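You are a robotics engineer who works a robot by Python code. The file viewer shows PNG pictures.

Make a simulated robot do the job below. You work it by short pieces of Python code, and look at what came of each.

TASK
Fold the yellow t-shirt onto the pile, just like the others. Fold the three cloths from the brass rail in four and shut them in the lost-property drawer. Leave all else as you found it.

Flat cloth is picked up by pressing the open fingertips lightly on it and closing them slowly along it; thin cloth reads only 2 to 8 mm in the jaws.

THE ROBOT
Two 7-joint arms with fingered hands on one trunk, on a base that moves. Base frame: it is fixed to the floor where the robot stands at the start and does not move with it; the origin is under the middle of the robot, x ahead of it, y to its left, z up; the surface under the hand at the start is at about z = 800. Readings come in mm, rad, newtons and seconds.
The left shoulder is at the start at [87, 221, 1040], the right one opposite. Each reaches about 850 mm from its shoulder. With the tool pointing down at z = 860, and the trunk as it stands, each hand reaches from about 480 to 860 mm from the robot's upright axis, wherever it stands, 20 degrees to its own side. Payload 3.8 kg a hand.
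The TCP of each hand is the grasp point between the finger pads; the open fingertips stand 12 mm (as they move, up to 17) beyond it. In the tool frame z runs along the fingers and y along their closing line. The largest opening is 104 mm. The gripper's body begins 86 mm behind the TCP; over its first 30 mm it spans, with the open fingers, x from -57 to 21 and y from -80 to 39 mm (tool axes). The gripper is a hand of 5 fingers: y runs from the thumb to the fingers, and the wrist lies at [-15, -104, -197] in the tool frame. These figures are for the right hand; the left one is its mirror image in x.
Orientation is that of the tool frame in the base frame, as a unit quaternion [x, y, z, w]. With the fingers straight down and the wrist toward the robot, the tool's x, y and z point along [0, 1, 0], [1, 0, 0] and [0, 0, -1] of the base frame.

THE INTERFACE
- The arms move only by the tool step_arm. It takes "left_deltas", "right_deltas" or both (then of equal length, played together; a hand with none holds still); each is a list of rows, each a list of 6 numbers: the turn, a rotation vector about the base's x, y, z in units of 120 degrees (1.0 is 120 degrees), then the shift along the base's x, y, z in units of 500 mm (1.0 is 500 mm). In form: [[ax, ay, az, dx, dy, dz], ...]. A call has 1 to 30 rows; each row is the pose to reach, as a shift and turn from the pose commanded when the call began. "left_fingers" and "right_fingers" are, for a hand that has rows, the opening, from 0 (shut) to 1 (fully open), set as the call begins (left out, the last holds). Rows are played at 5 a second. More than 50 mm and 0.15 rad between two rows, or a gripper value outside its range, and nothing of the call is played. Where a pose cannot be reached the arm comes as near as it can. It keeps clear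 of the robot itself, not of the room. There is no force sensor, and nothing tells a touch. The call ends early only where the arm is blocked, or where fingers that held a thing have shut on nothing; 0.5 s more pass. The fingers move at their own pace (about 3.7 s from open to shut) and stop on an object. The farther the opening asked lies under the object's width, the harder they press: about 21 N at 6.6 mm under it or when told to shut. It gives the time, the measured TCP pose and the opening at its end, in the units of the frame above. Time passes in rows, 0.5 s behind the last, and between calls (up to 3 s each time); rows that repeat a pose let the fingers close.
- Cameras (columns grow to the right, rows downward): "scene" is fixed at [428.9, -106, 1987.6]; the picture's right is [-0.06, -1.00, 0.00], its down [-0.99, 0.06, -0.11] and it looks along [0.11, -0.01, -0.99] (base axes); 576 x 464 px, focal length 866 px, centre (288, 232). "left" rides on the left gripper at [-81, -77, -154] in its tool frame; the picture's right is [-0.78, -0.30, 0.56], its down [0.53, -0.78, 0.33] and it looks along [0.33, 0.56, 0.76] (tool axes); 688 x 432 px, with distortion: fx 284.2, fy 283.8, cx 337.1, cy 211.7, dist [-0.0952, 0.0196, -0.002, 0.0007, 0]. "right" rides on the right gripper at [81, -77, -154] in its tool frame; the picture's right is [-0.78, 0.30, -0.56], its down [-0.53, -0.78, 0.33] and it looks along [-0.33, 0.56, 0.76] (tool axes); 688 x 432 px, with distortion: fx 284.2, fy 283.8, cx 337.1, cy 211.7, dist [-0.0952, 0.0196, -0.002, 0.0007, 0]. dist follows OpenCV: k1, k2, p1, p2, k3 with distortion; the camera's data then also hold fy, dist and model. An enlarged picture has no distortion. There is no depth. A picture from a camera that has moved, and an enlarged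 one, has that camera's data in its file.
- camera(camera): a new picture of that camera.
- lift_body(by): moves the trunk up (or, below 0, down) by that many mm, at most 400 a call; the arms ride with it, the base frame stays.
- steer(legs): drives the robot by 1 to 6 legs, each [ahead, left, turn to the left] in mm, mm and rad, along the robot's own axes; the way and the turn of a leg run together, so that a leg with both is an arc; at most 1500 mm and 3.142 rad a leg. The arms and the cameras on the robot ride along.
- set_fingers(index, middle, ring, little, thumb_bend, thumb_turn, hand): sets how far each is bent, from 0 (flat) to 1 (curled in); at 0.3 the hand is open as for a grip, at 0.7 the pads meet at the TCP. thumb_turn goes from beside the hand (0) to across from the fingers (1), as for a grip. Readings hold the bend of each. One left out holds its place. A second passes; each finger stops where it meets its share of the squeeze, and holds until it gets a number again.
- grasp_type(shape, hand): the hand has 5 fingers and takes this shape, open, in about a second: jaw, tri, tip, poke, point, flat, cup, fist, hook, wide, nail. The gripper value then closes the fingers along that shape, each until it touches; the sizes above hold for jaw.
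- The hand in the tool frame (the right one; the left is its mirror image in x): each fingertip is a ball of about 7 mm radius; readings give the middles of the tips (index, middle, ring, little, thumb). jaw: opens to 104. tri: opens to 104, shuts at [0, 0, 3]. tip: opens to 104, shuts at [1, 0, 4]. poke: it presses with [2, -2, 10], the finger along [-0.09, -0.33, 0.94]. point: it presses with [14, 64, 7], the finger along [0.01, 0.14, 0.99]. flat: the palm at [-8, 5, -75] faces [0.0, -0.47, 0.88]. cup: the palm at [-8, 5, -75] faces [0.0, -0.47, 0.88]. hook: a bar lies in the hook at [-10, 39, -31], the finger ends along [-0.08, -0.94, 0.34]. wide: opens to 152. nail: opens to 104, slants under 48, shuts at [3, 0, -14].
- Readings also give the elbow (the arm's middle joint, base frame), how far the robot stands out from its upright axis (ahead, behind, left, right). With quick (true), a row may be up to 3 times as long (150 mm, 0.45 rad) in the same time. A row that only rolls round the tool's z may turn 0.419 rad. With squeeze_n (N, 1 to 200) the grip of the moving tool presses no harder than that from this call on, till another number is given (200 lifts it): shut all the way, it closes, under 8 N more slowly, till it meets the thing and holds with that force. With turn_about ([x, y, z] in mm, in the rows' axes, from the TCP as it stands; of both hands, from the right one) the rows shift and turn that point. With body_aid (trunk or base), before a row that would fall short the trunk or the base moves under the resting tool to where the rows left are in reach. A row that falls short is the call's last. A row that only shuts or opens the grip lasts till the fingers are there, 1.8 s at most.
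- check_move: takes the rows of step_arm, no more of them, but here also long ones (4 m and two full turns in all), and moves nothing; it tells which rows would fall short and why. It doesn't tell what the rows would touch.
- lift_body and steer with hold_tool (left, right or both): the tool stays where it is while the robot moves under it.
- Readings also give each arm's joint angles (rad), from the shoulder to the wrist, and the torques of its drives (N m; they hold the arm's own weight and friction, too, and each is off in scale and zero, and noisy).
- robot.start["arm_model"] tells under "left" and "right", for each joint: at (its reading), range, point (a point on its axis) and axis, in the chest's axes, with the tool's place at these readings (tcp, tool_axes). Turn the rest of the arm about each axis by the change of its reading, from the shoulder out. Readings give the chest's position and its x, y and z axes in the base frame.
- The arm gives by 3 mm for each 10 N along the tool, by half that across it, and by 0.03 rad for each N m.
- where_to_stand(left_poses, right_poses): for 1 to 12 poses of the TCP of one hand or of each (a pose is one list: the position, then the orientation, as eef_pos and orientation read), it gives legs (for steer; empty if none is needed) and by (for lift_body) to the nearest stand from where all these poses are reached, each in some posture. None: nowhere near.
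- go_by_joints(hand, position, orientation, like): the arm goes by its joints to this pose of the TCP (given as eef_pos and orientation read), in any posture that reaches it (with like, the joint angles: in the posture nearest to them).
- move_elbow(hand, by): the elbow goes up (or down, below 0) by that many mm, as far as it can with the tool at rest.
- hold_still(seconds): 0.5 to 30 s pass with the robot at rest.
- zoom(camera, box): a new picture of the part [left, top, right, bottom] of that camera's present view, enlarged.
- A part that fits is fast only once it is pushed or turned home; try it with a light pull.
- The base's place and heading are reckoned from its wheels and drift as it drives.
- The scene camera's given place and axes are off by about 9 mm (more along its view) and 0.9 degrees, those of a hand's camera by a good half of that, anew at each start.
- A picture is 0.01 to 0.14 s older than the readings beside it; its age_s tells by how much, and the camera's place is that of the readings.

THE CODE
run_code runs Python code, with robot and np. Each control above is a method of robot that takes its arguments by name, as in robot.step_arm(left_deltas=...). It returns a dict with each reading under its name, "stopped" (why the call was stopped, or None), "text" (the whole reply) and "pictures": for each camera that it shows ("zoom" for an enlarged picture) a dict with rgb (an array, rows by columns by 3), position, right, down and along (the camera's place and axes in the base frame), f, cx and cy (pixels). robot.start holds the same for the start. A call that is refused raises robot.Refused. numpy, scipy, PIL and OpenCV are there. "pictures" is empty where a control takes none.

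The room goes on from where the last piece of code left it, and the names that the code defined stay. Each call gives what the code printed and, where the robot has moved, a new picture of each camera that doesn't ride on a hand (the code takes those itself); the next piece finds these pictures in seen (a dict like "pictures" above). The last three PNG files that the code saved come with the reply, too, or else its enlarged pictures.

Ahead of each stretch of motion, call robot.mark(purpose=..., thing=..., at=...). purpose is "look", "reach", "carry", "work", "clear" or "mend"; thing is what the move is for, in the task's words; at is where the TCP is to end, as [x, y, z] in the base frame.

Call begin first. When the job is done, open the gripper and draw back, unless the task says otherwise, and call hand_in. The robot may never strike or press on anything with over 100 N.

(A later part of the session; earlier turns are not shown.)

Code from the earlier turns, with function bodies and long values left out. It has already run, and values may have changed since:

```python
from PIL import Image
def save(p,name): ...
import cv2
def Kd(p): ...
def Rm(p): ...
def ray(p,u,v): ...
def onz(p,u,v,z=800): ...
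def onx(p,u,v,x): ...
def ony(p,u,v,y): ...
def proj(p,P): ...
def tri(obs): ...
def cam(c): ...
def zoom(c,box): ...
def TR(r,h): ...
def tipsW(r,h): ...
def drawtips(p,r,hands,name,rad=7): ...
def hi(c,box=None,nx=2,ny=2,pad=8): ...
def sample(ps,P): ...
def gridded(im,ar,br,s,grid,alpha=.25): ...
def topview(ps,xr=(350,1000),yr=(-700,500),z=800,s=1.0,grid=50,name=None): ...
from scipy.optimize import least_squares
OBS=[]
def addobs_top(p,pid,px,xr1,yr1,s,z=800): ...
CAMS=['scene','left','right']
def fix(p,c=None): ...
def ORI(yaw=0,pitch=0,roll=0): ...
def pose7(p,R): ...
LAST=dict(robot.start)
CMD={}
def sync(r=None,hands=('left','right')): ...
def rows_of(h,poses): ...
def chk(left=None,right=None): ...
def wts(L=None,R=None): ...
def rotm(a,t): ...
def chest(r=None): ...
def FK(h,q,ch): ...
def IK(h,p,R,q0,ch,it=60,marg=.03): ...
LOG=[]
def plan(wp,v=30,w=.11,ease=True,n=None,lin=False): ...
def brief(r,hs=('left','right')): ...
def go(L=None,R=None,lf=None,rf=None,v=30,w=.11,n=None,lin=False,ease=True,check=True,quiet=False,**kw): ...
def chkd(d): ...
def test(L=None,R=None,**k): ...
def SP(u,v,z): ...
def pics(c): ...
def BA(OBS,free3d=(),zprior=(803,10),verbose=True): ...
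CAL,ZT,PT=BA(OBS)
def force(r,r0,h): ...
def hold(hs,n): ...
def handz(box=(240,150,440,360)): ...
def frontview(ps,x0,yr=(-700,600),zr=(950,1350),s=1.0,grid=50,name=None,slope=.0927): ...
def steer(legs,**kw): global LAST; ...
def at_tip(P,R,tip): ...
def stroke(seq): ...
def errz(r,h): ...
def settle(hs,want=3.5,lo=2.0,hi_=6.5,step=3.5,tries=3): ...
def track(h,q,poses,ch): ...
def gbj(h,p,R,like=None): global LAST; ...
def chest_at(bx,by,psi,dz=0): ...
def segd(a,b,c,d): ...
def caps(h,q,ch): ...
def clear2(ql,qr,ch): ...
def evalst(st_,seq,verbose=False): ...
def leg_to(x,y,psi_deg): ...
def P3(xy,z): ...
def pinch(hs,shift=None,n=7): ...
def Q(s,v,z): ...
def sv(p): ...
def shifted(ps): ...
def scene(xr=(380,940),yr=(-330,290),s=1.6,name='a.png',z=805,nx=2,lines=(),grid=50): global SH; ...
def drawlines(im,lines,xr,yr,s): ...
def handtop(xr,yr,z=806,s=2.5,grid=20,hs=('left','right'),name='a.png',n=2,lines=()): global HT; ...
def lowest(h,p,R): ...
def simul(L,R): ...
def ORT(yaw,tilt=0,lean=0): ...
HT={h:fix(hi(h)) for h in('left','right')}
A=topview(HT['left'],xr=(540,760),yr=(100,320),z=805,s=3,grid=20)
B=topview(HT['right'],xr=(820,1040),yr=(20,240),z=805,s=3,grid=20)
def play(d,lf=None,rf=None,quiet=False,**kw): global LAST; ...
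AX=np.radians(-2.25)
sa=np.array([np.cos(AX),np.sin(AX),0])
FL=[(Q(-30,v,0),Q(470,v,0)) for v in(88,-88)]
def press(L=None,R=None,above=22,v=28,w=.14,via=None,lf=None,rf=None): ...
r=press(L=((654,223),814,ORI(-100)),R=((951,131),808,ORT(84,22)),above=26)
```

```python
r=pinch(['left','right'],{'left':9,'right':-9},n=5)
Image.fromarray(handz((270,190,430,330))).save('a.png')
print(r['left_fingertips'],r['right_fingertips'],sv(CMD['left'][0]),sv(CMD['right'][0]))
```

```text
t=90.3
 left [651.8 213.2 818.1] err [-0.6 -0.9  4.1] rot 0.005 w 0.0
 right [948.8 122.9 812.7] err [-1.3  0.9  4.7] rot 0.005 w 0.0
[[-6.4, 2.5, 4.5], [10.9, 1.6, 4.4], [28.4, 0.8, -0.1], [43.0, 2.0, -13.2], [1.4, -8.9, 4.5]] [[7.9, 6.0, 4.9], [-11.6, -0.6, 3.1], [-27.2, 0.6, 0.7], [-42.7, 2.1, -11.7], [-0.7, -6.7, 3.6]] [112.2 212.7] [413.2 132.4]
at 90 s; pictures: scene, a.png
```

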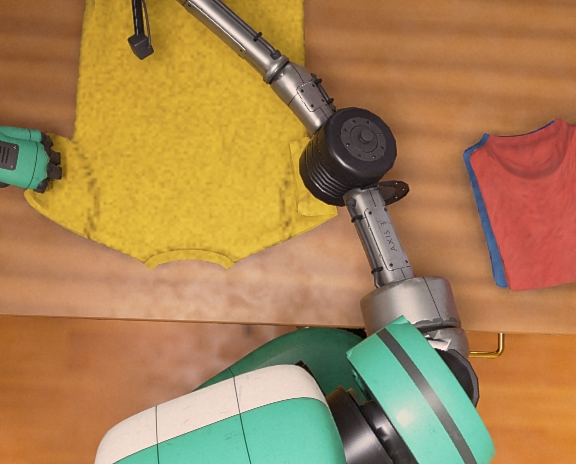

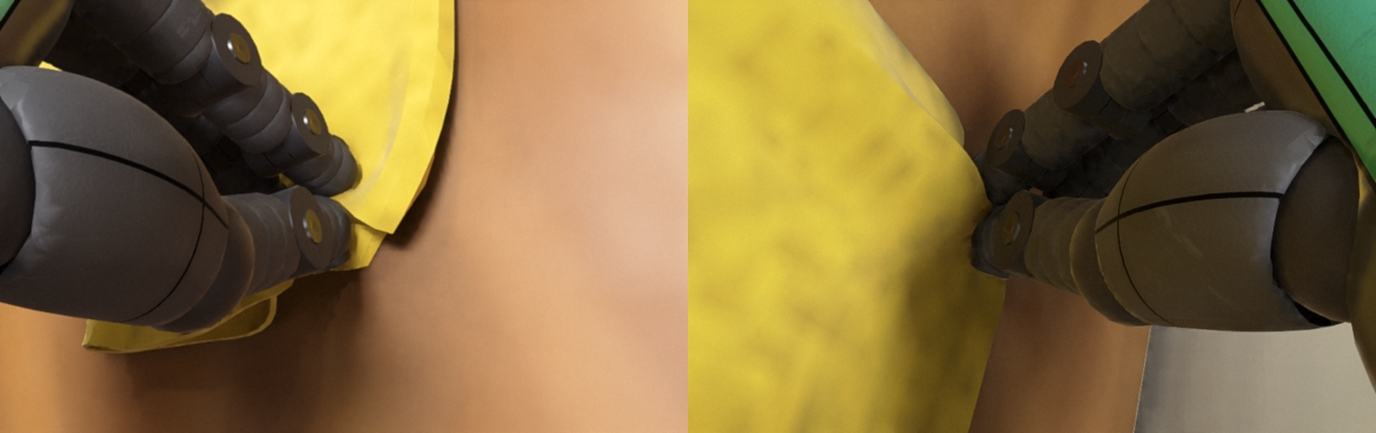

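```python
sl,vl=sv(CMD['left'][0]);sr,vr=sv(CMD['right'][0])
robot.mark(purpose='work',thing='yellow t-shirt',at=[float(v) for v in Q(sl,-25,830)])
r=go(L=[(Q(sl,vl-4,835),ORI(-100)),(Q(sl,185,862),ORI(-98))],R=[(Q(sr,vr-2,824),ORT(84,22)),(Q(sr,120,840),ORT(84,22))],v=14)
Image.fromarray(handz((220,130,480,380))).save('a.png')
```

```text
t=92.1
 left [651.3 186.4 862.8] err [-0.1 -0.1  0.8] rot 0.003 w 0.0
 right [949.3 109.6 840.1] err [-0.3 -0.1  0.1] rot 0.004 w 0.0
at 92 s; pictures: scene, a.png
```

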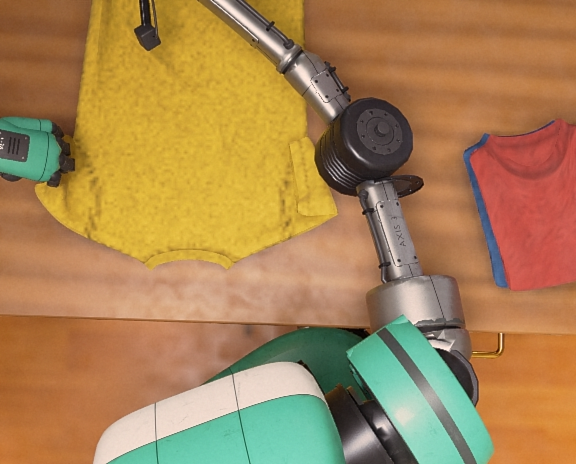

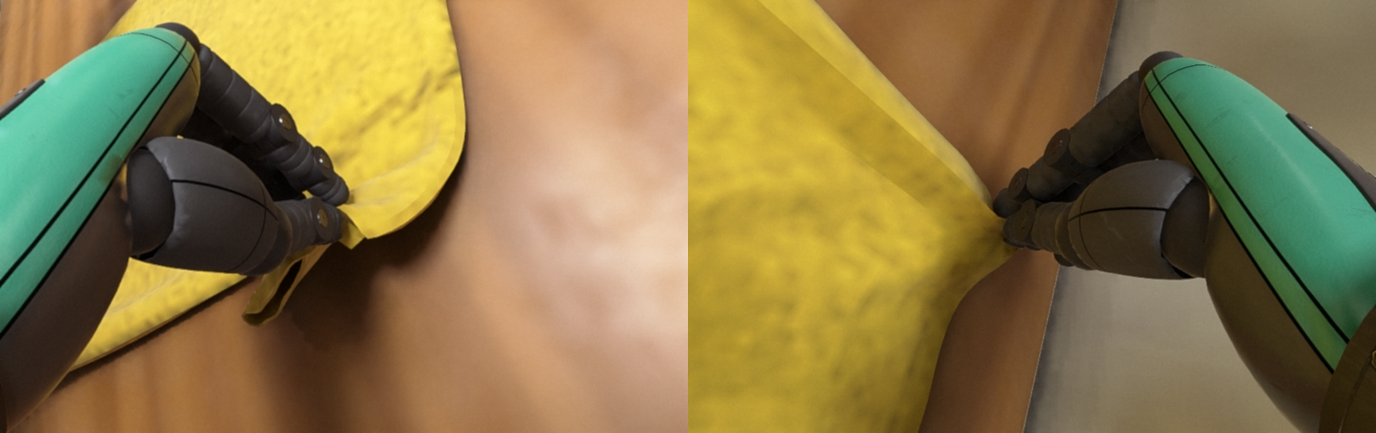

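```python
Lw=[(Q(sl,140,898),ORT(-94,0,8)),(Q(sl,88,912),ORT(-90,0,15)),(Q(sl,35,885),ORT(-85,0,22)),(Q(sl,-2,845),ORT(-80,0,28))]
Rw=[(Q(sr,105,848),ORT(84,22,8)),(Q(sr,90,852),ORT(84,22,15)),(Q(sr,75,846),ORT(84,22,22)),(Q(sr,62,832),ORT(84,22,28))]
simul(Lw,Rw)
r=go(Lw,Rw,v=22)
scene(lines=FL);handtop((500,1010),(-160,200),s=1.8,name='b.png',lines=FL)
```

```text
ik [0. 0.] clear [ 80. 144.] [ 1.79 -0.02 -1.42  1.37  1.5  -1.53 -0.57] [ 1.23  0.75 -0.79  1.18  1.76 -0.63 -1.08]
t=95.0
 left [644.3  -1.  844.8] err [ 0.3 -0.6 -0.2] rot 0.005 w 0.0
 right [947.1  51.  832.6] err [-0.2 -0.7  0.6] rot 0.003 w 0.0
at 95 s; pictures: scene, a.png, b.png
```

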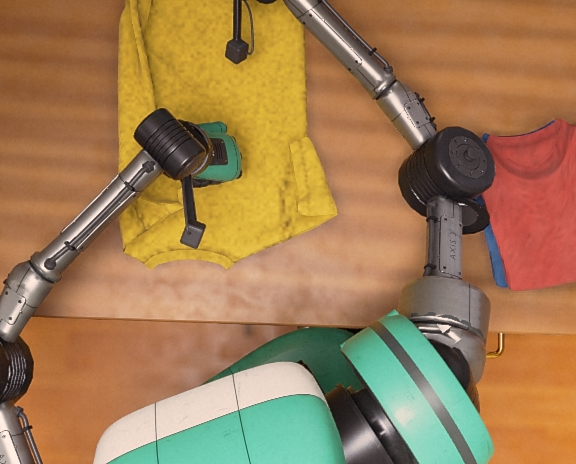

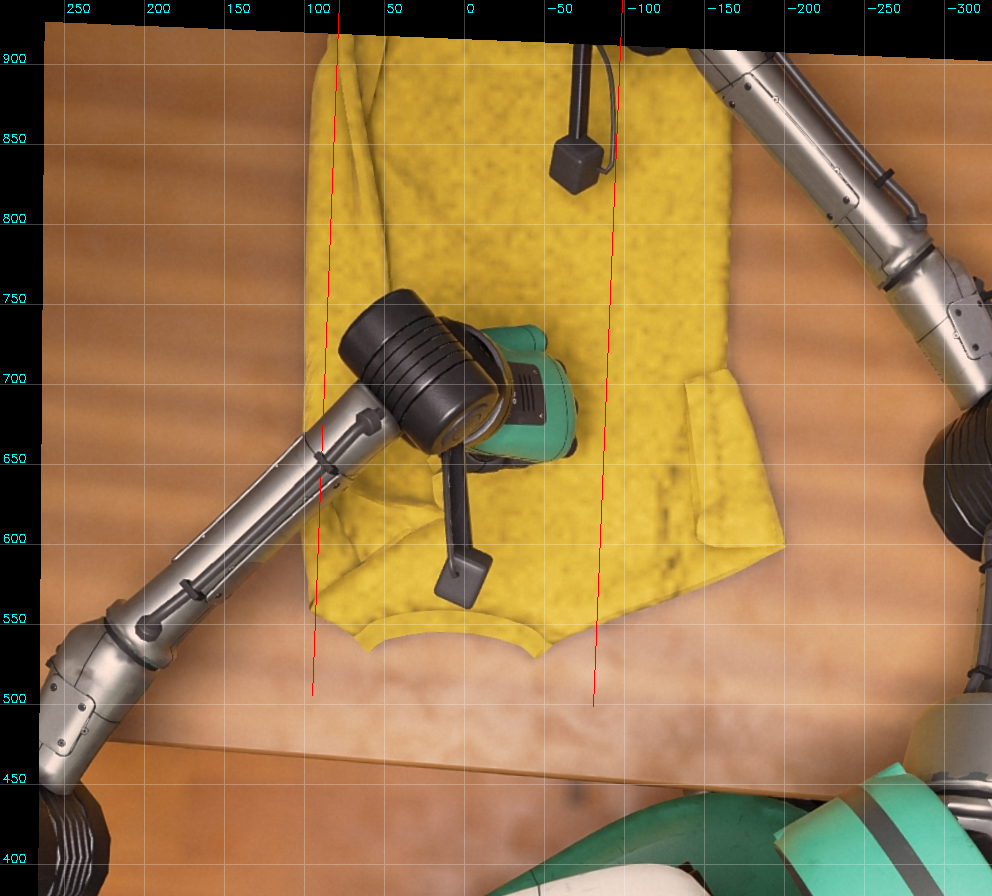

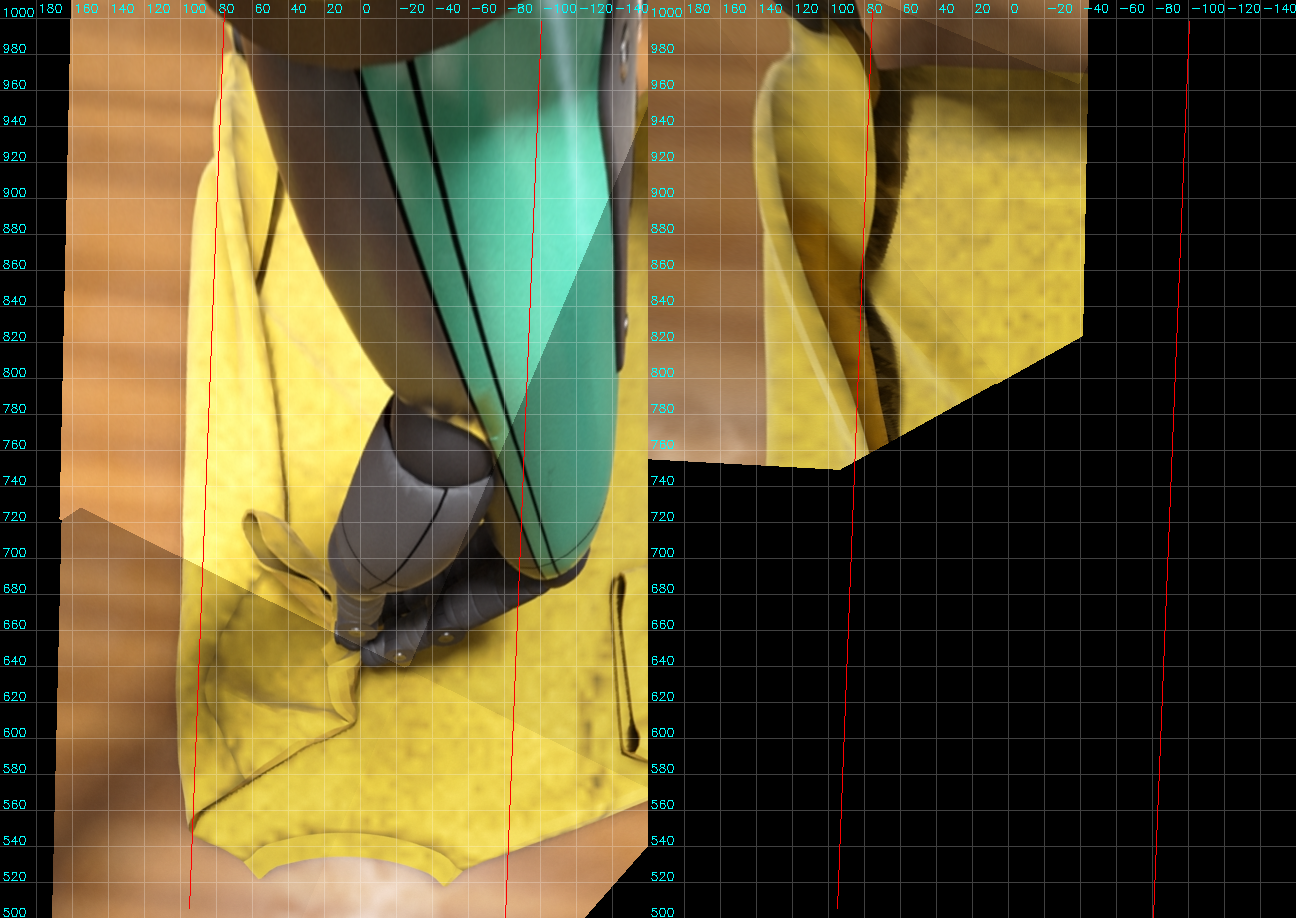

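```python
Lw=[(Q(sl-2,-18,838),ORT(-80,0,30))]
Rw=[(Q(sr+7,36,828),ORT(84,22,32))]
r=go(Lw,Rw,v=8)
scene(lines=FL);handtop((500,1010),(-160,200),z=810,s=1.8,name='b.png',lines=FL)
```

```text
t=96.4
 left [641.1 -16.5 838.1] err [-0.3 -0.2  0.1] rot 0.004 w 0.0
 right [953.2  25.2 827.8] err [-0.1 -0.3 -0.2] rot 0.003 w 0.0
at 96 s; pictures: scene, a.png, b.png
```

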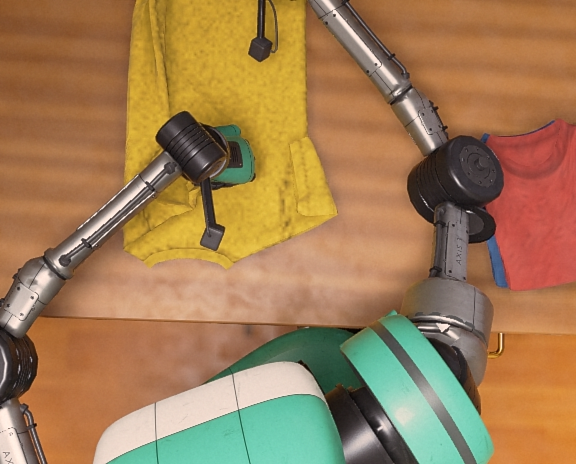

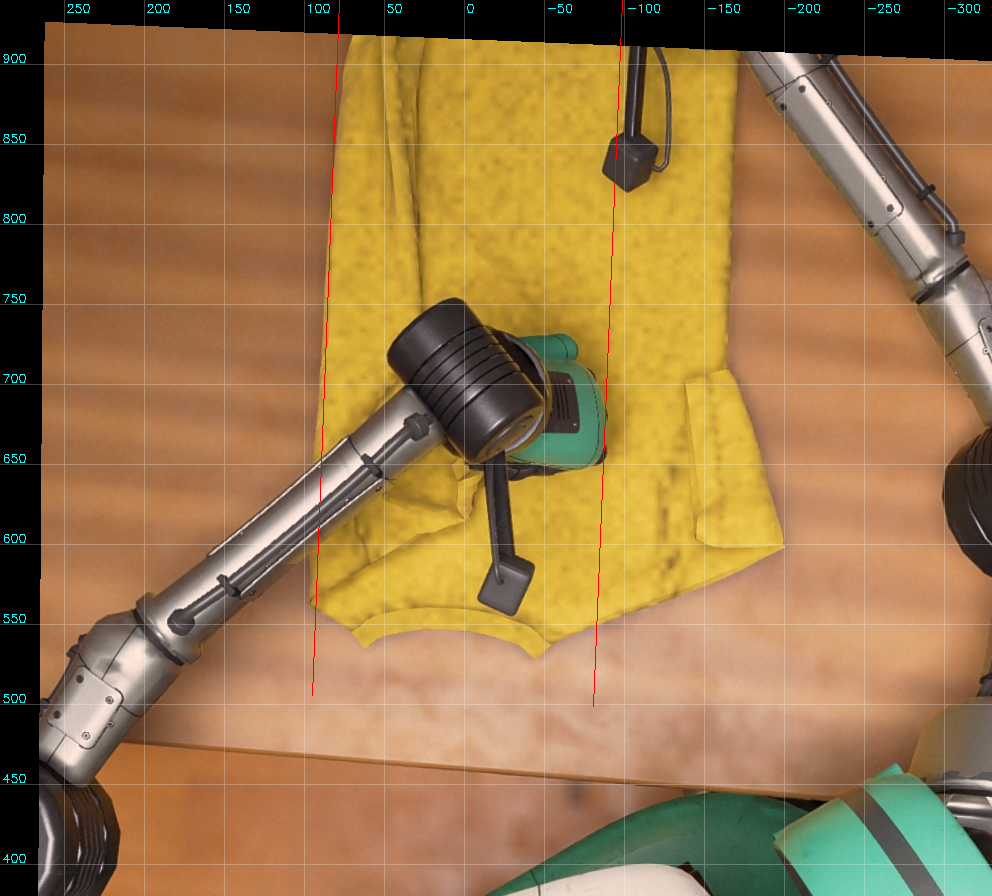

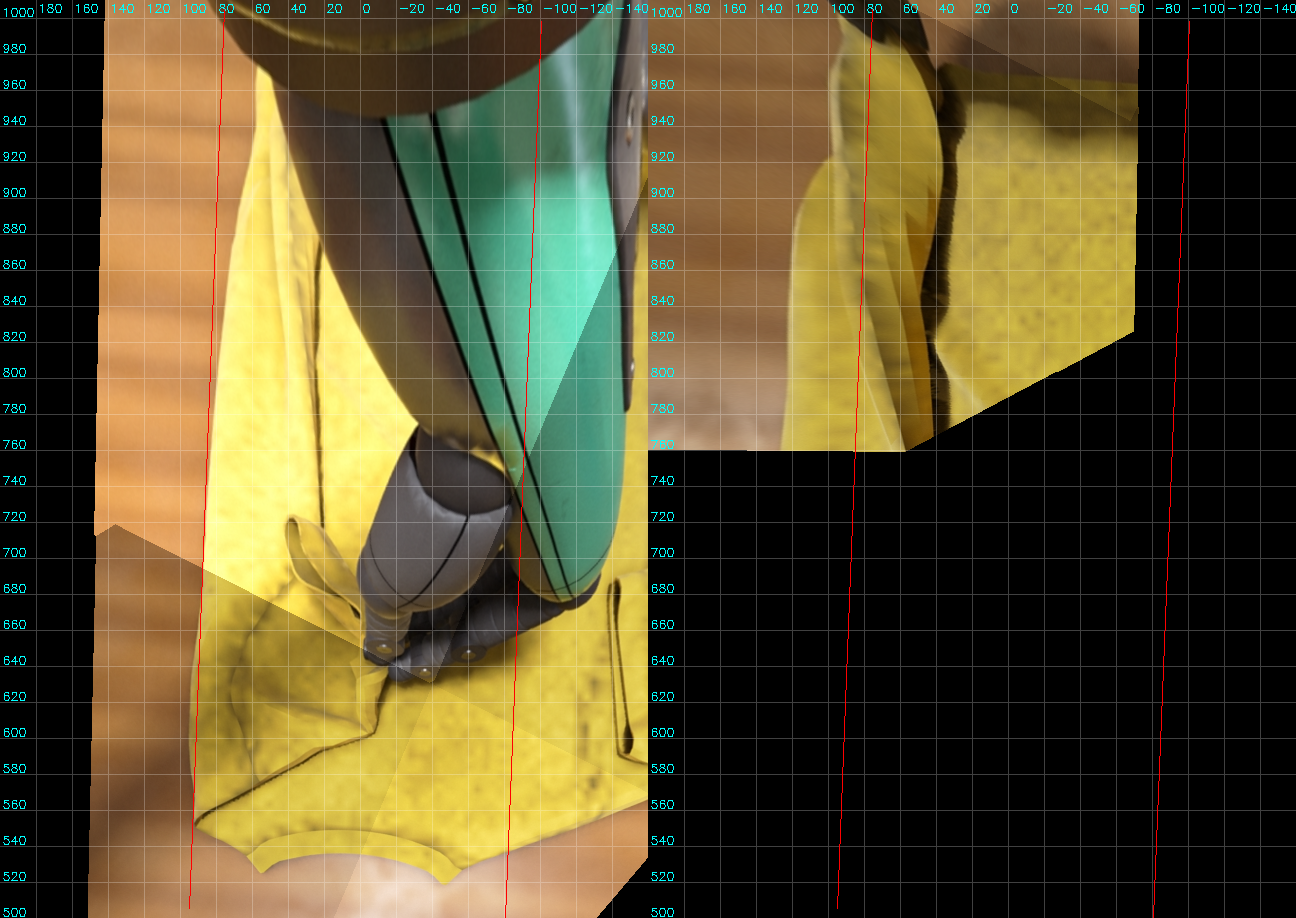

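```python
robot.mark(purpose='clear',thing='yellow t-shirt',at=[float(v) for v in Q(sr,0,870)])
Lw=[(Q(sl-2,-26,838),ORT(-80,0,30))]
Rw=[(Q(sr+5,34,830),ORT(84,22,32))]
r=go(Lw,Rw,lf=.24,rf=.24,n=6)
Lw=[(Q(sl-2,-40,868),ORT(-80,0,24)),(Q(95,-120,875),ORT(-85,0,8))]
Rw=[(Q(sr+3,20,862),ORT(84,22,26)),(Q(415,-90,868),ORT(86,15,8))]
simul(Lw,Rw)
r=go(Lw,Rw,v=25)
scene(lines=FL);handtop((500,1010),(-240,120),z=806,s=1.8,name='b.png',lines=FL)
```

```text
t=99.0
 left [641.  -24.2 838.1] err [-0.1  0.1  0.1] rot 0.004 w 25.7
 right [951.2  23.2 829.7] err [-0.  -0.4 -0.3] rot 0.005 w 24.3
ik [0. 0.] clear [ 84. 113.] [ 1.74 -0.11 -1.33  1.37  1.67 -1.36 -0.56] [ 1.39  0.99 -0.82  1.21  1.71 -1.13 -1.02]
t=101.1
 left [ 622.1 -117.8  875.2] err [-0.1 -0.2  0.2] rot 0.006 w 25.7
 right [ 943.2 -100.8  867.9] err [ 0.1 -0.6 -0.1] rot 0.004 w 24.3
at 101 s; pictures: scene, a.png, b.png
```

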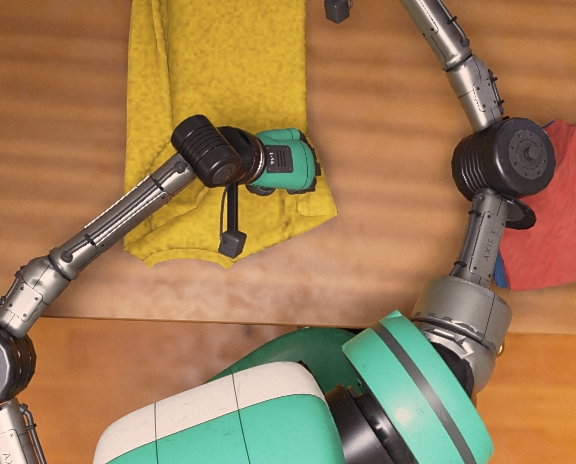

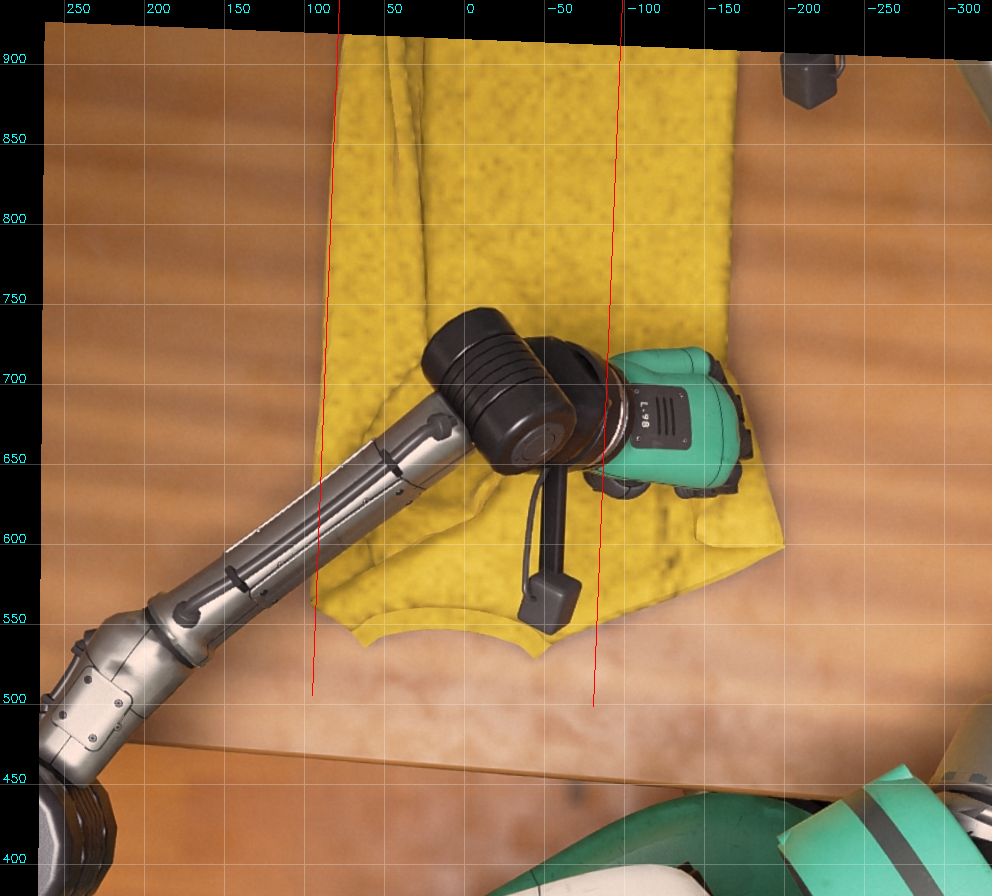

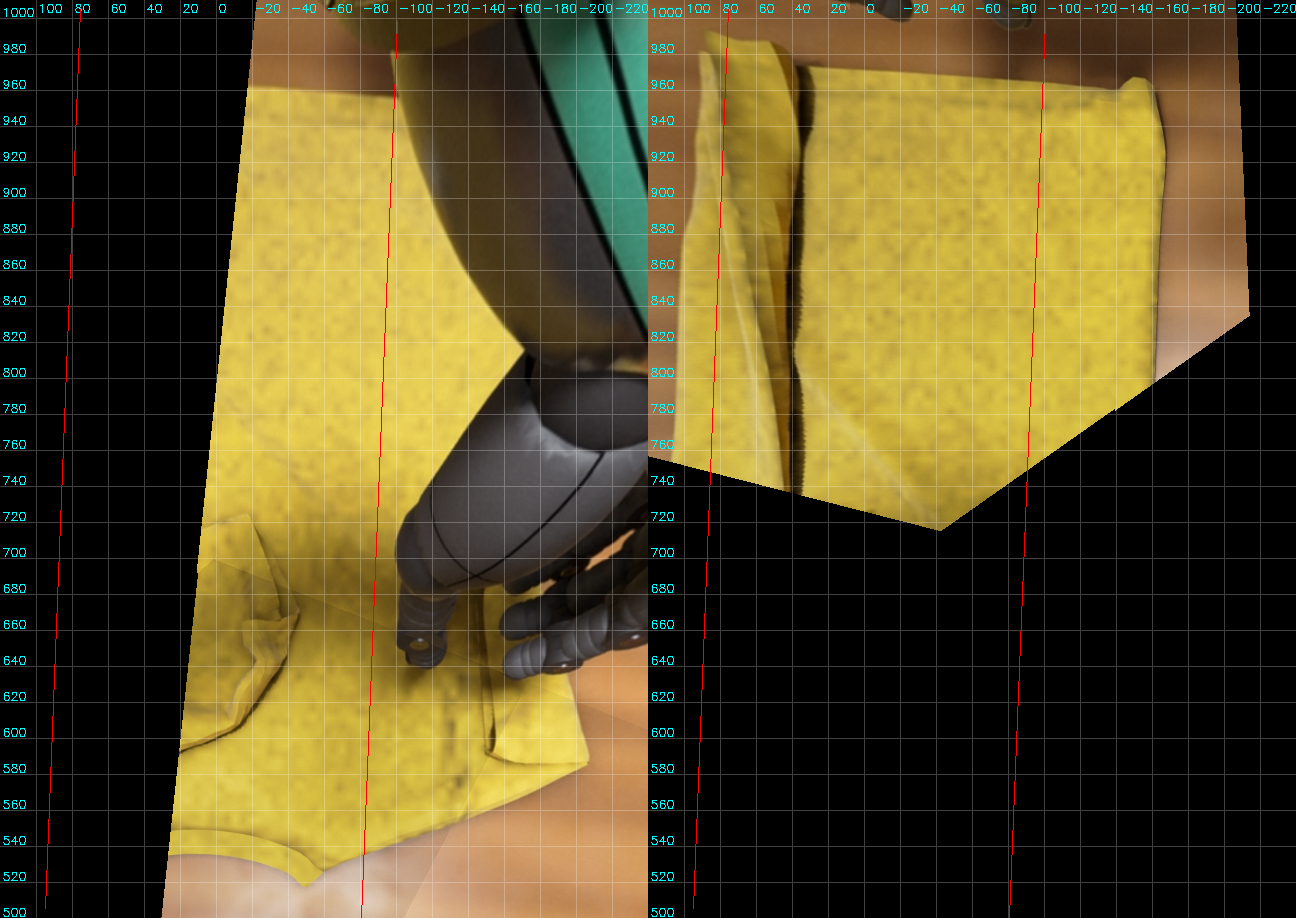

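```python
robot.mark(purpose='reach',thing='yellow t-shirt',at=[942,-145,809])
Lw=[((614,-178,840),ORT(-88,0,0))];Rw=[((942,-145,833),ORT(86,12,0))]
simul(Lw,Rw);r=go(Lw,Rw,v=20)
HT={h:fix(hi(h)) for h in('left','right')}
def marktips(im,h,xr,yr,s,r=None):
    for T in tipsW(r or LAST,h)[[0,1,2,4]]: cv2.circle(im,(int((yr[1]-T[1])*s),int((xr[1]-T[0])*s)),int(7*s),(0,0,255),1)
    return im
A=marktips(topview(HT['left'],xr=(520,740),yr=(-280,-60),z=807,s=3,grid=20),'left',(520,740),(-280,-60),3);B=marktips(topview(HT['right'],xr=(820,1040),yr=(-260,-40),z=805,s=3,grid=20),'right',(820,1040),(-260,-40),3)
Image.fromarray(np.hstack([A,B])).save('b.png')
zl=zoom('left',(260,170,440,350));zr=zoom('right',(260,170,440,350))
drawtips(fix(zl,'left'),r,['left'],'a.png');drawtips(fix(zr,'right'),r,['right'],'c.png')
```

```text
ik [0. 0.] clear [107. 108.] [ 1.81 -0.17 -1.53  1.34  1.89 -1.06 -0.65] [ 1.39  1.01 -0.86  1.15  1.67 -1.22 -1.06]
t=102.9
 left [ 613.7 -178.1  840. ] err [-0.3 -0.1  0. ] rot 0.006 w 25.7
 right [ 941.8 -145.6  833.3] err [-0.2 -0.6  0.3] rot 0.004 w 24.3
at 103 s; pictures: scene, b.png, a.png, c.png
```

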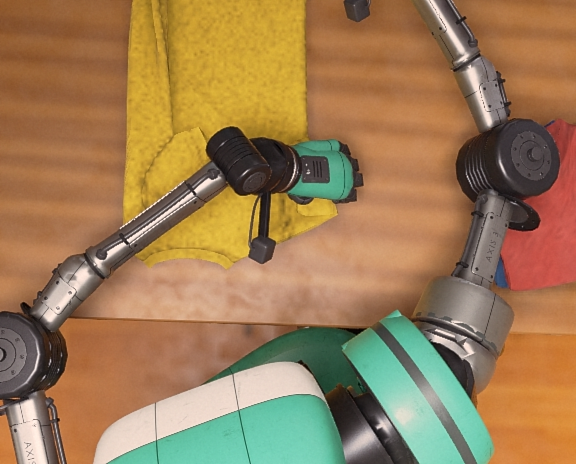

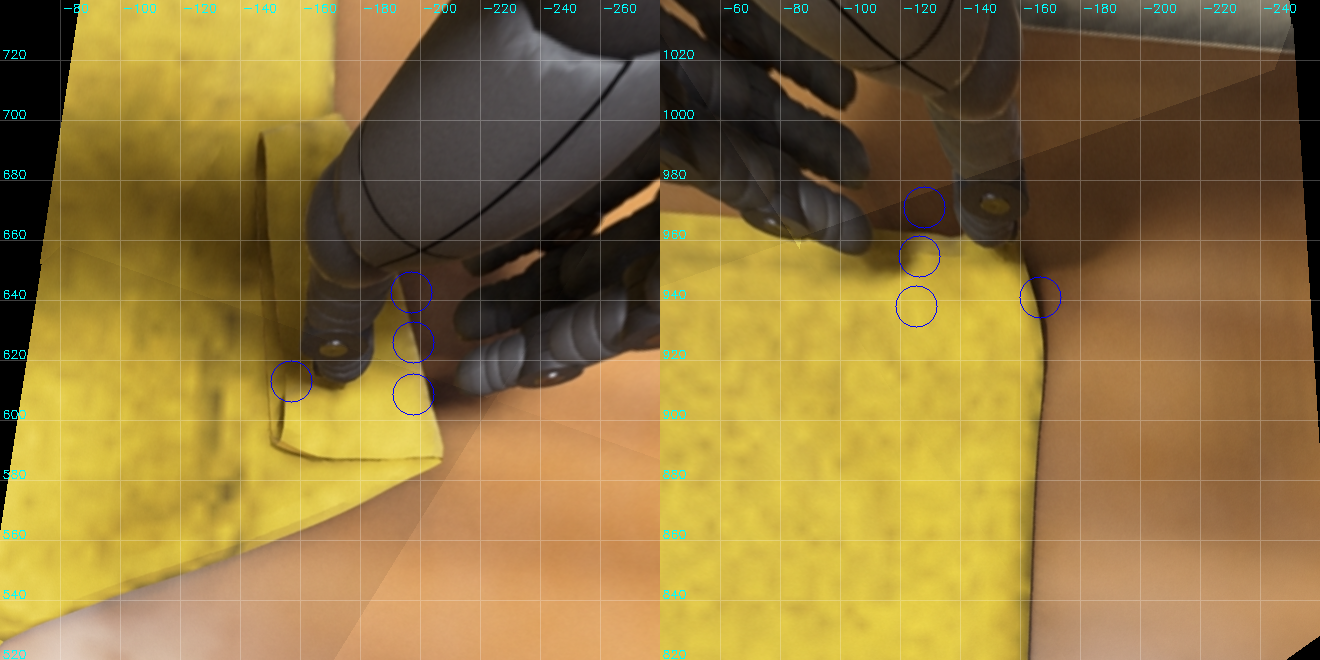

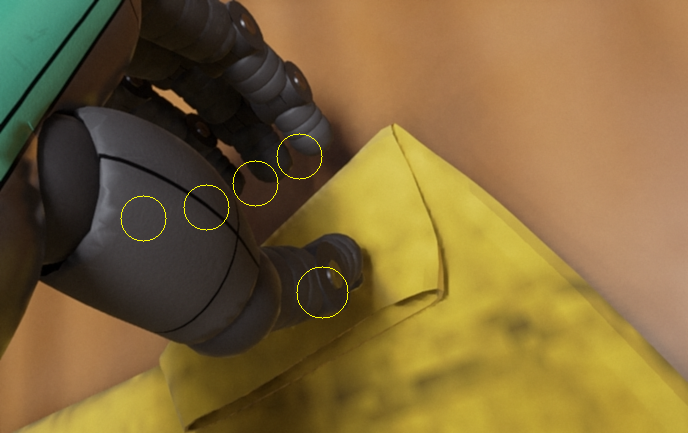

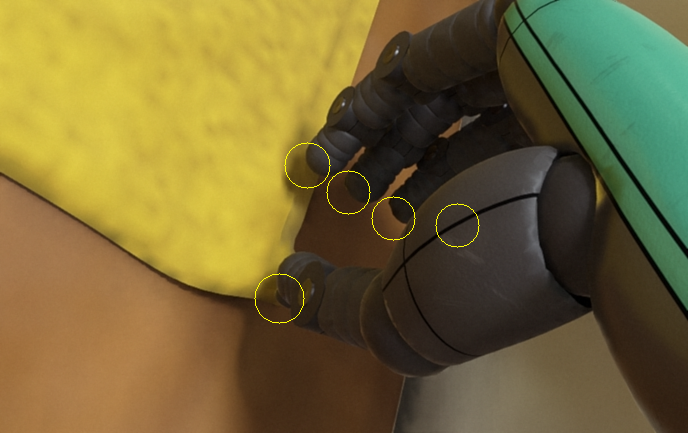

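```python
TIPOBS=[]
for h,z,pts in (('left',zl,{4:(337,262),0:(308,133),1:(268,158)}),('right',zr,{4:(303,279),0:(328,152),1:(367,180)})):
    W=tipsW(r,h);_,Rt=TR(r,h)
    for k,(u,v) in pts.items():
        d=Rm(z)@ray(z,u,v);TIPOBS.append((h,k,Rm(z)@(W[k]-z['position']),Rm(z)@Rt@np.diag([1 if h=='right' else -1,1,1]),d))
def BA2():
    ids=sorted({o[4] for o in OBS});pk=sorted({tuple(o[1]) for o in OBS if o[0]!='scene'})
    n=25+6*len(pk);x0=np.r_[np.zeros(18),803,np.zeros(6),np.zeros(6*len(pk)),np.concatenate([PT[i] for i in ids])]
    def res(x):
        out=[]
        for ci,c in enumerate(CAMS):
            sp,sr_=(6,.01) if c=='scene' else (3.,.006)
            out+=list(x[ci*6:ci*6+3]/sp)+list(x[ci*6+3:ci*6+6]/sr_)
        out.append((x[18]-804)/2);out+=list(x[19:25]/2.5)
        E=x[25:n].reshape(-1,6);out+=list((E/np.array([2.5,2.5,2.5,.005,.005,.005])).ravel())
        Ps=x[n:].reshape(-1,3);out+=list(Ps[:,2]-x[18])
        for c,pos,R,d,pid in OBS:
            ci=CAMS.index(c);e=x[ci*6:ci*6+6]+(E[pk.index(tuple(pos))] if c!='scene' else 0)
            v=R@(Ps[ids.index(pid)]-pos)-e[:3];v=v-np.cross(e[3:],v);out+=list(np.cross(v,d))
        for h,k,v0,M,d in TIPOBS:
            ci=CAMS.index(h);e=x[ci*6:ci*6+6];v=v0+M@(x[19:22] if k==4 else x[22:25])-e[:3];v=v-np.cross(e[3:],v);out+=list(np.cross(v,d)/.9)
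        return np.array(out)
    s=least_squares(res,x0,x_scale='jac');x=s.x;print(s.cost,x[18],x[19:25].round(1));print(x[:18].reshape(3,6).round(4));print(x[25:n].reshape(-1,6).round(3))
    return {c:x[ci*6:ci*6+6] for ci,c in enumerate(CAMS)}
C2=BA2();CAL['left']=C2['left'];CAL['right']=C2['right']
HT={h:fix(hi(h)) for h in('left','right')}
A=marktips(topview(HT['left'],xr=(520,740),yr=(-280,-60),z=811,s=3,grid=20),'left',(520,740),(-280,-60),3);B=marktips(topview(HT['right'],xr=(820,1040),yr=(-260,-40),z=801,s=3,grid=20),'right',(820,1040),(-260,-40),3)
Image.fromarray(np.hstack([A,B])).save('b.png')
```

```text
20.815657411394866 803.8564631074046 [ 1.   2.5 -0.5  0.5  2.1 -0.6]
[[ 4.9138e+00 -2.2311e+00 -3.4703e+00  9.0000e-03  9.7000e-03 -1.2000e-02]
 [ 5.8580e-01  5.9382e+00  2.6811e+00 -3.6000e-03  5.2000e-03  4.3000e-03]
 [-5.0591e+00 -1.2093e+00 -5.9034e+00  3.3000e-03 -2.0000e-04  1.1000e-03]]
[[-7.640e-01 -9.000e-01 -8.180e-01 -1.000e-03  1.000e-03  1.000e-03]
 [ 1.275e+00 -1.893e+00 -2.464e+00  4.000e-03  2.000e-03 -1.000e-03]
 [ 1.342e+00  1.290e+00  2.820e-01  1.000e-03  4.000e-03  2.000e-03]
 [ 2.283e+00 -7.000e-03  1.931e+00 -1.000e-03  2.000e-03  1.000e-03]]
at 103 s; pictures: b.png
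```

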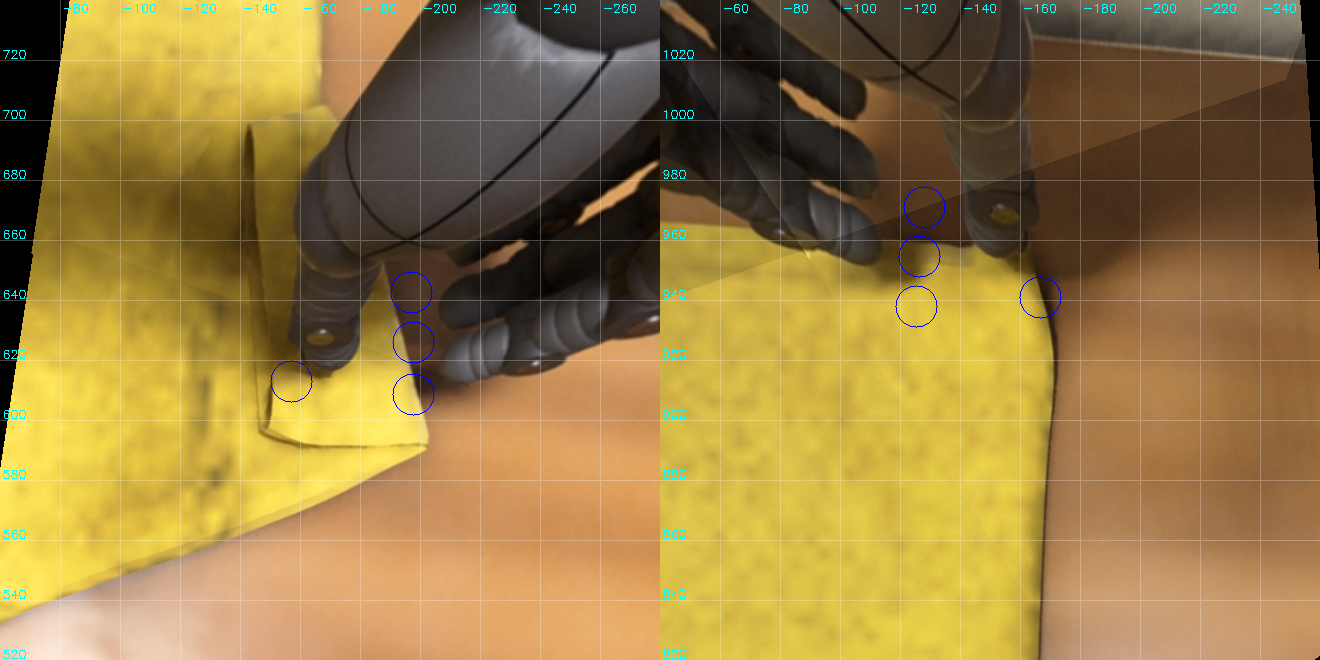

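```python
def down(L=None,R=None,n=3):
    d={}
    for h,a in (('left',L),('right',R)):
        if a:
            p0=CMD[h][0];p1=P3(a[0],a[1]);d[h]=[(np.r_[p0[:2]+(p1[:2]-p0[:2])*min(1,k*1.5),p0[2]+(p1[2]-p0[2])*k],a[2]) for k in ((.45,.8,1) if n==3 else np.sin(np.linspace(0,np.pi/2,n+1)[1:]))]
    play(d,quiet=True);return settle(list(d))
r=down(L=((612,-174),816,ORT(-86)),R=((937,-144),807.5,ORT(86,12)))
A=handz((270,190,430,330))
r=pinch(['left','right'],{'left':-9,'right':9},n=5)
Image.fromarray(np.vstack([A,handz((270,190,430,330))])).save('a.png')
print(r['left_fingertips'],r['right_fingertips'],sv(CMD['left'][0]),sv(CMD['right'][0]))
```

```text
t=104.7
 left [ 611.3 -174.   817.4] err [-0.7  0.   3.2] rot 0.005 w 24.8
 right [ 936.7 -144.1  811.6] err [-0.3 -0.1  4.1] rot 0.004 w 25.6
t=106.2
 left [ 610.8 -165.8  818.2] err [-0.6 -0.8  4. ] rot 0.007 w 0.0
 right [ 936.8 -135.2  812.3] err [-0.8 -0.2  4.8] rot 0.003 w 0.0
[[-6.9, 3.9, 4.5], [11.5, 4.9, 5.7], [27.4, -0.9, -0.1], [43.0, 1.7, -12.1], [0.3, -9.3, 3.8]] [[7.1, 2.6, 3.5], [-11.1, 1.4, 4.4], [-27.9, 0.0, -0.2], [-42.7, 2.7, -11.5], [-1.0, -8.7, 3.8]] [  86.  -167.8] [ 410.8 -125. ]
at 106 s; pictures: scene, a.png
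```

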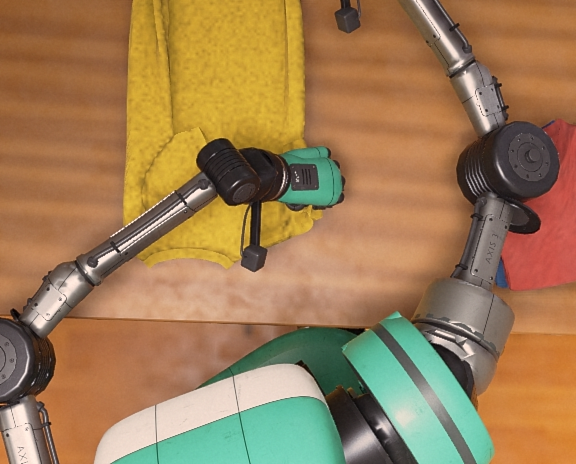

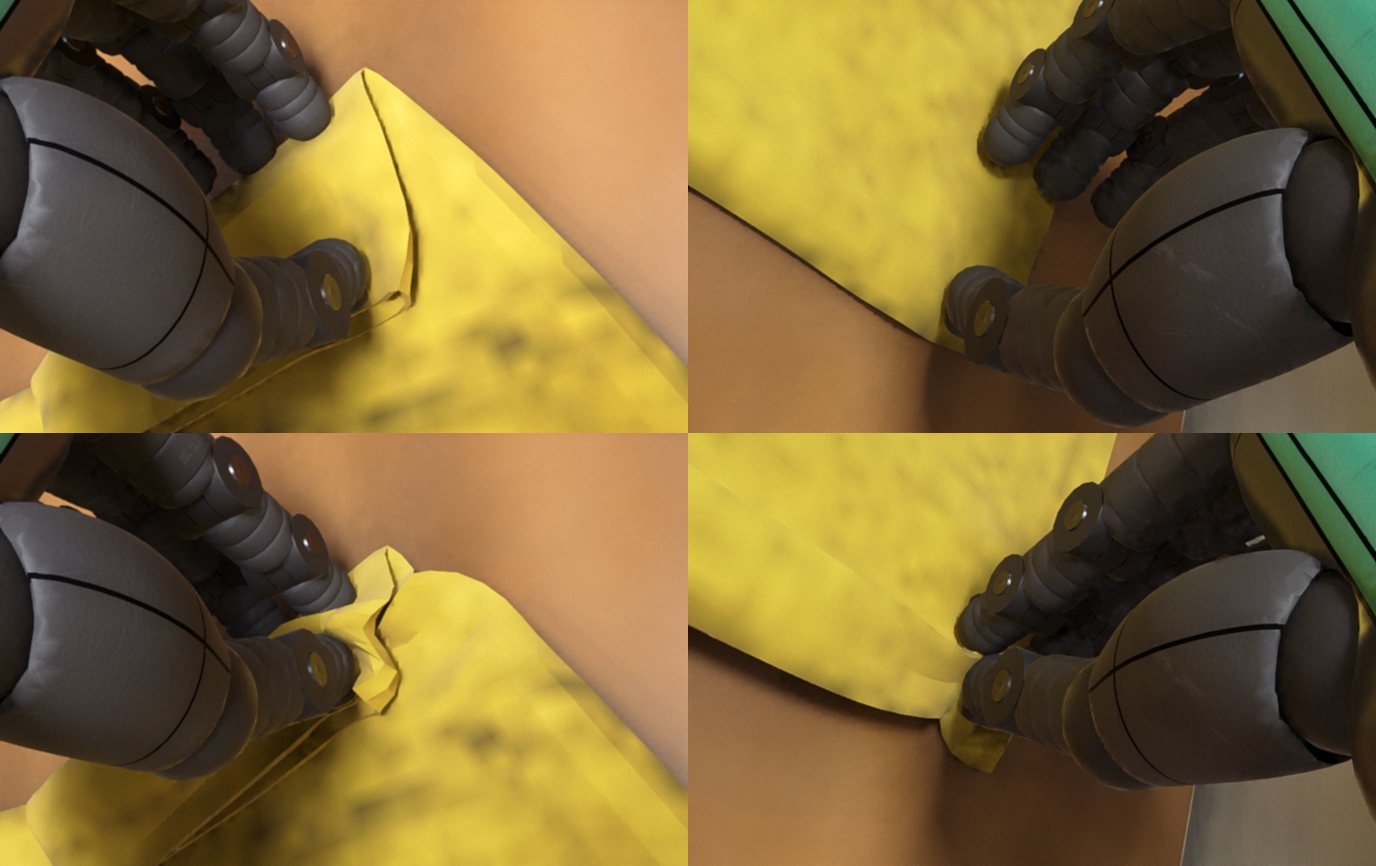

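```python
sl,vl=sv(CMD['left'][0]);sr,vr=sv(CMD['right'][0])
robot.mark(purpose='work',thing='yellow t-shirt',at=[float(v) for v in Q(sl,-25,835)])
Lw=[(Q(sl,vl+4,836),ORT(-86)),(Q(sl,-130,870),ORT(-88,0,-8)),(Q(sl,-88,882),ORT(-91,0,-15)),(Q(sl,-56,868),ORT(-95,0,-22)),(Q(sl,-34,845),ORT(-98,0,-28))]
Rw=[(Q(sr,vr+2,824),ORT(86,12)),(Q(sr+1,-108,842),ORT(86,13,-8)),(Q(sr+2,-88,849),ORT(86,14,-15)),(Q(sr+3,-70,844),ORT(86,15,-22)),(Q(sr+4,-54,831),ORT(86,16,-28))]
simul(Lw,Rw)
r=go(Lw,Rw,v=16)
scene(lines=FL);handtop((500,1010),(-200,160),z=810,s=1.8,name='b.png',lines=FL)
```

```text
ik [0. 0.] clear [118. 112.] [ 1.47  0.25 -1.25  1.36  2.22 -1.27 -1.34] [ 1.68  0.63 -1.17  0.93  1.22 -1.41 -0.88]
t=109.2
 left [617.  -30.8 844.7] err [ 0.4  0.6 -0.3] rot 0.004 w 0.0
 right [944.  -64.4 831.4] err [-0.4 -0.2  0.4] rot 0.005 w 0.0
at 110 s; pictures: scene, a.png, b.png
```

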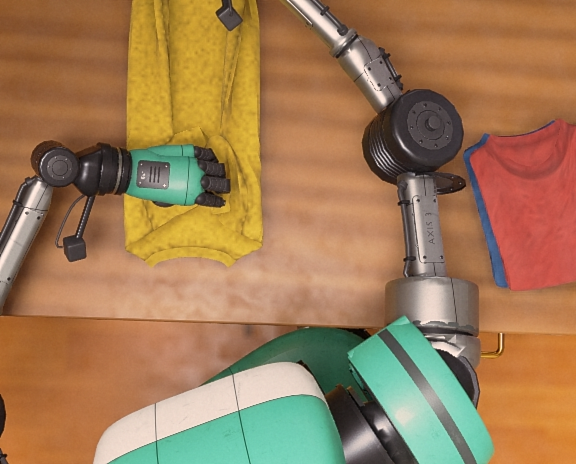

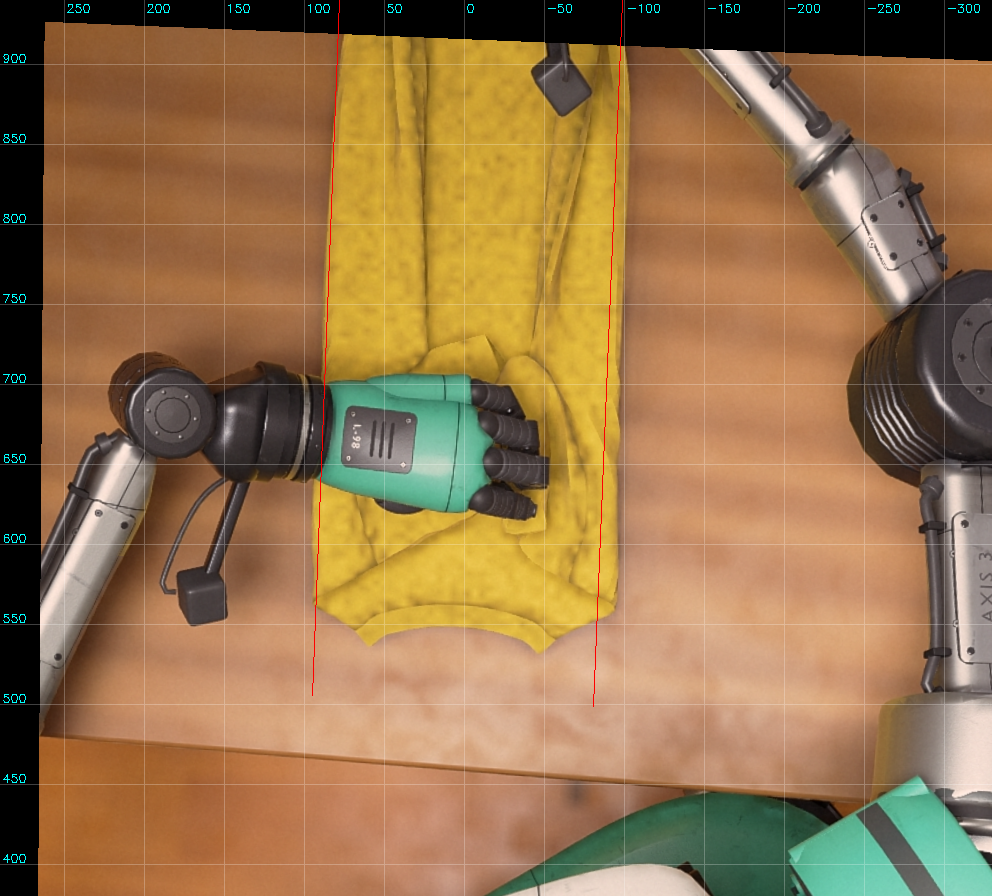

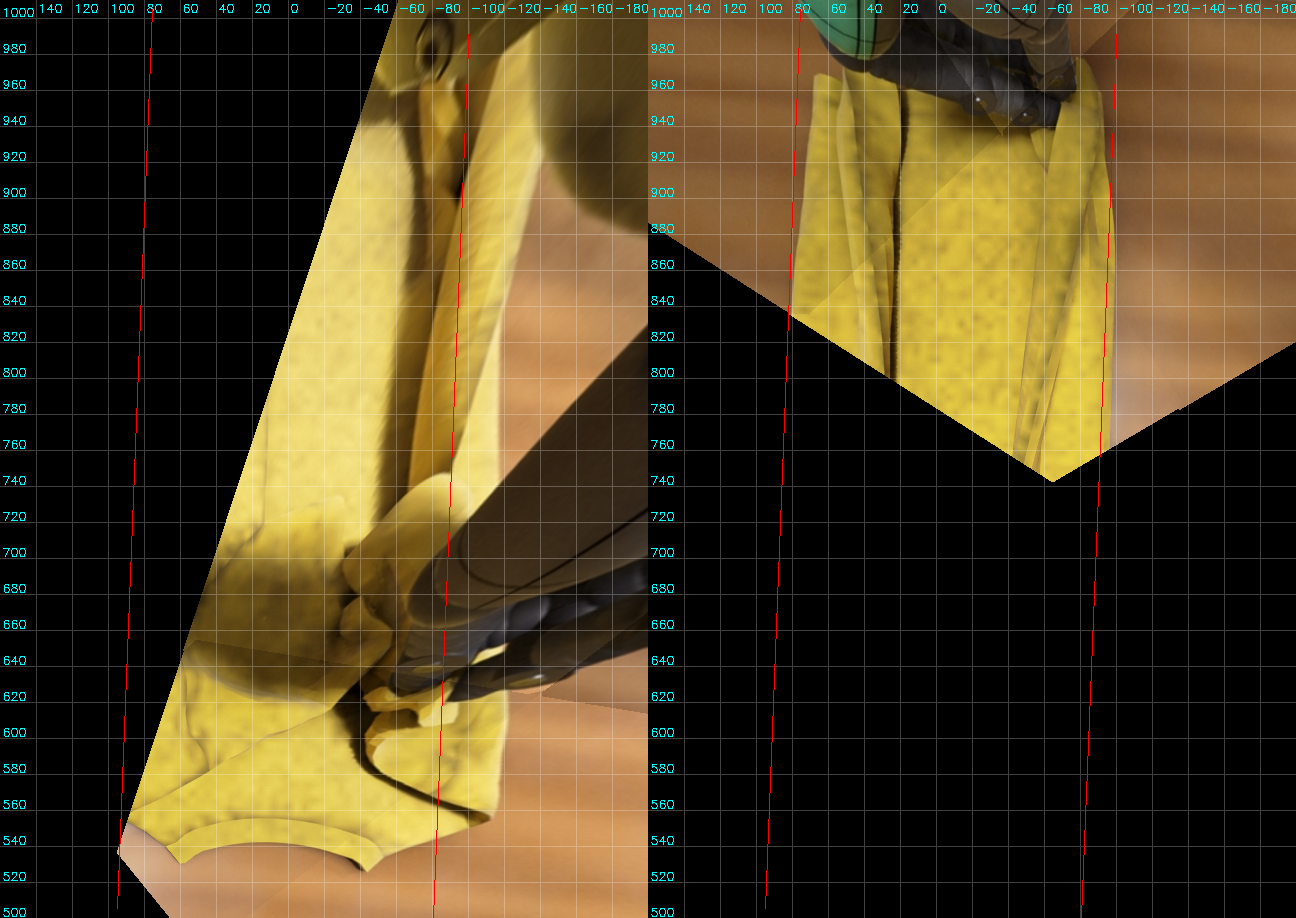

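```python
Lw=[(Q(sl-1,-14,838),ORT(-98,0,-28))];Rw=[(Q(sr+6,-46,827),ORT(86,16,-30))]
r=go(Lw,Rw,v=8)
scene(lines=FL,xr=(480,940),yr=(-200,200),s=2)
```

```text
t=111.2
 left [616.6 -11.3 837.8] err [ 0.2  0.  -0.2] rot 0.004 w 0.0
 right [946.4 -56.8 827. ] err [-0.3 -0.5  0. ] rot 0.006 w 0.0
at 111 s; pictures: scene, a.png
```

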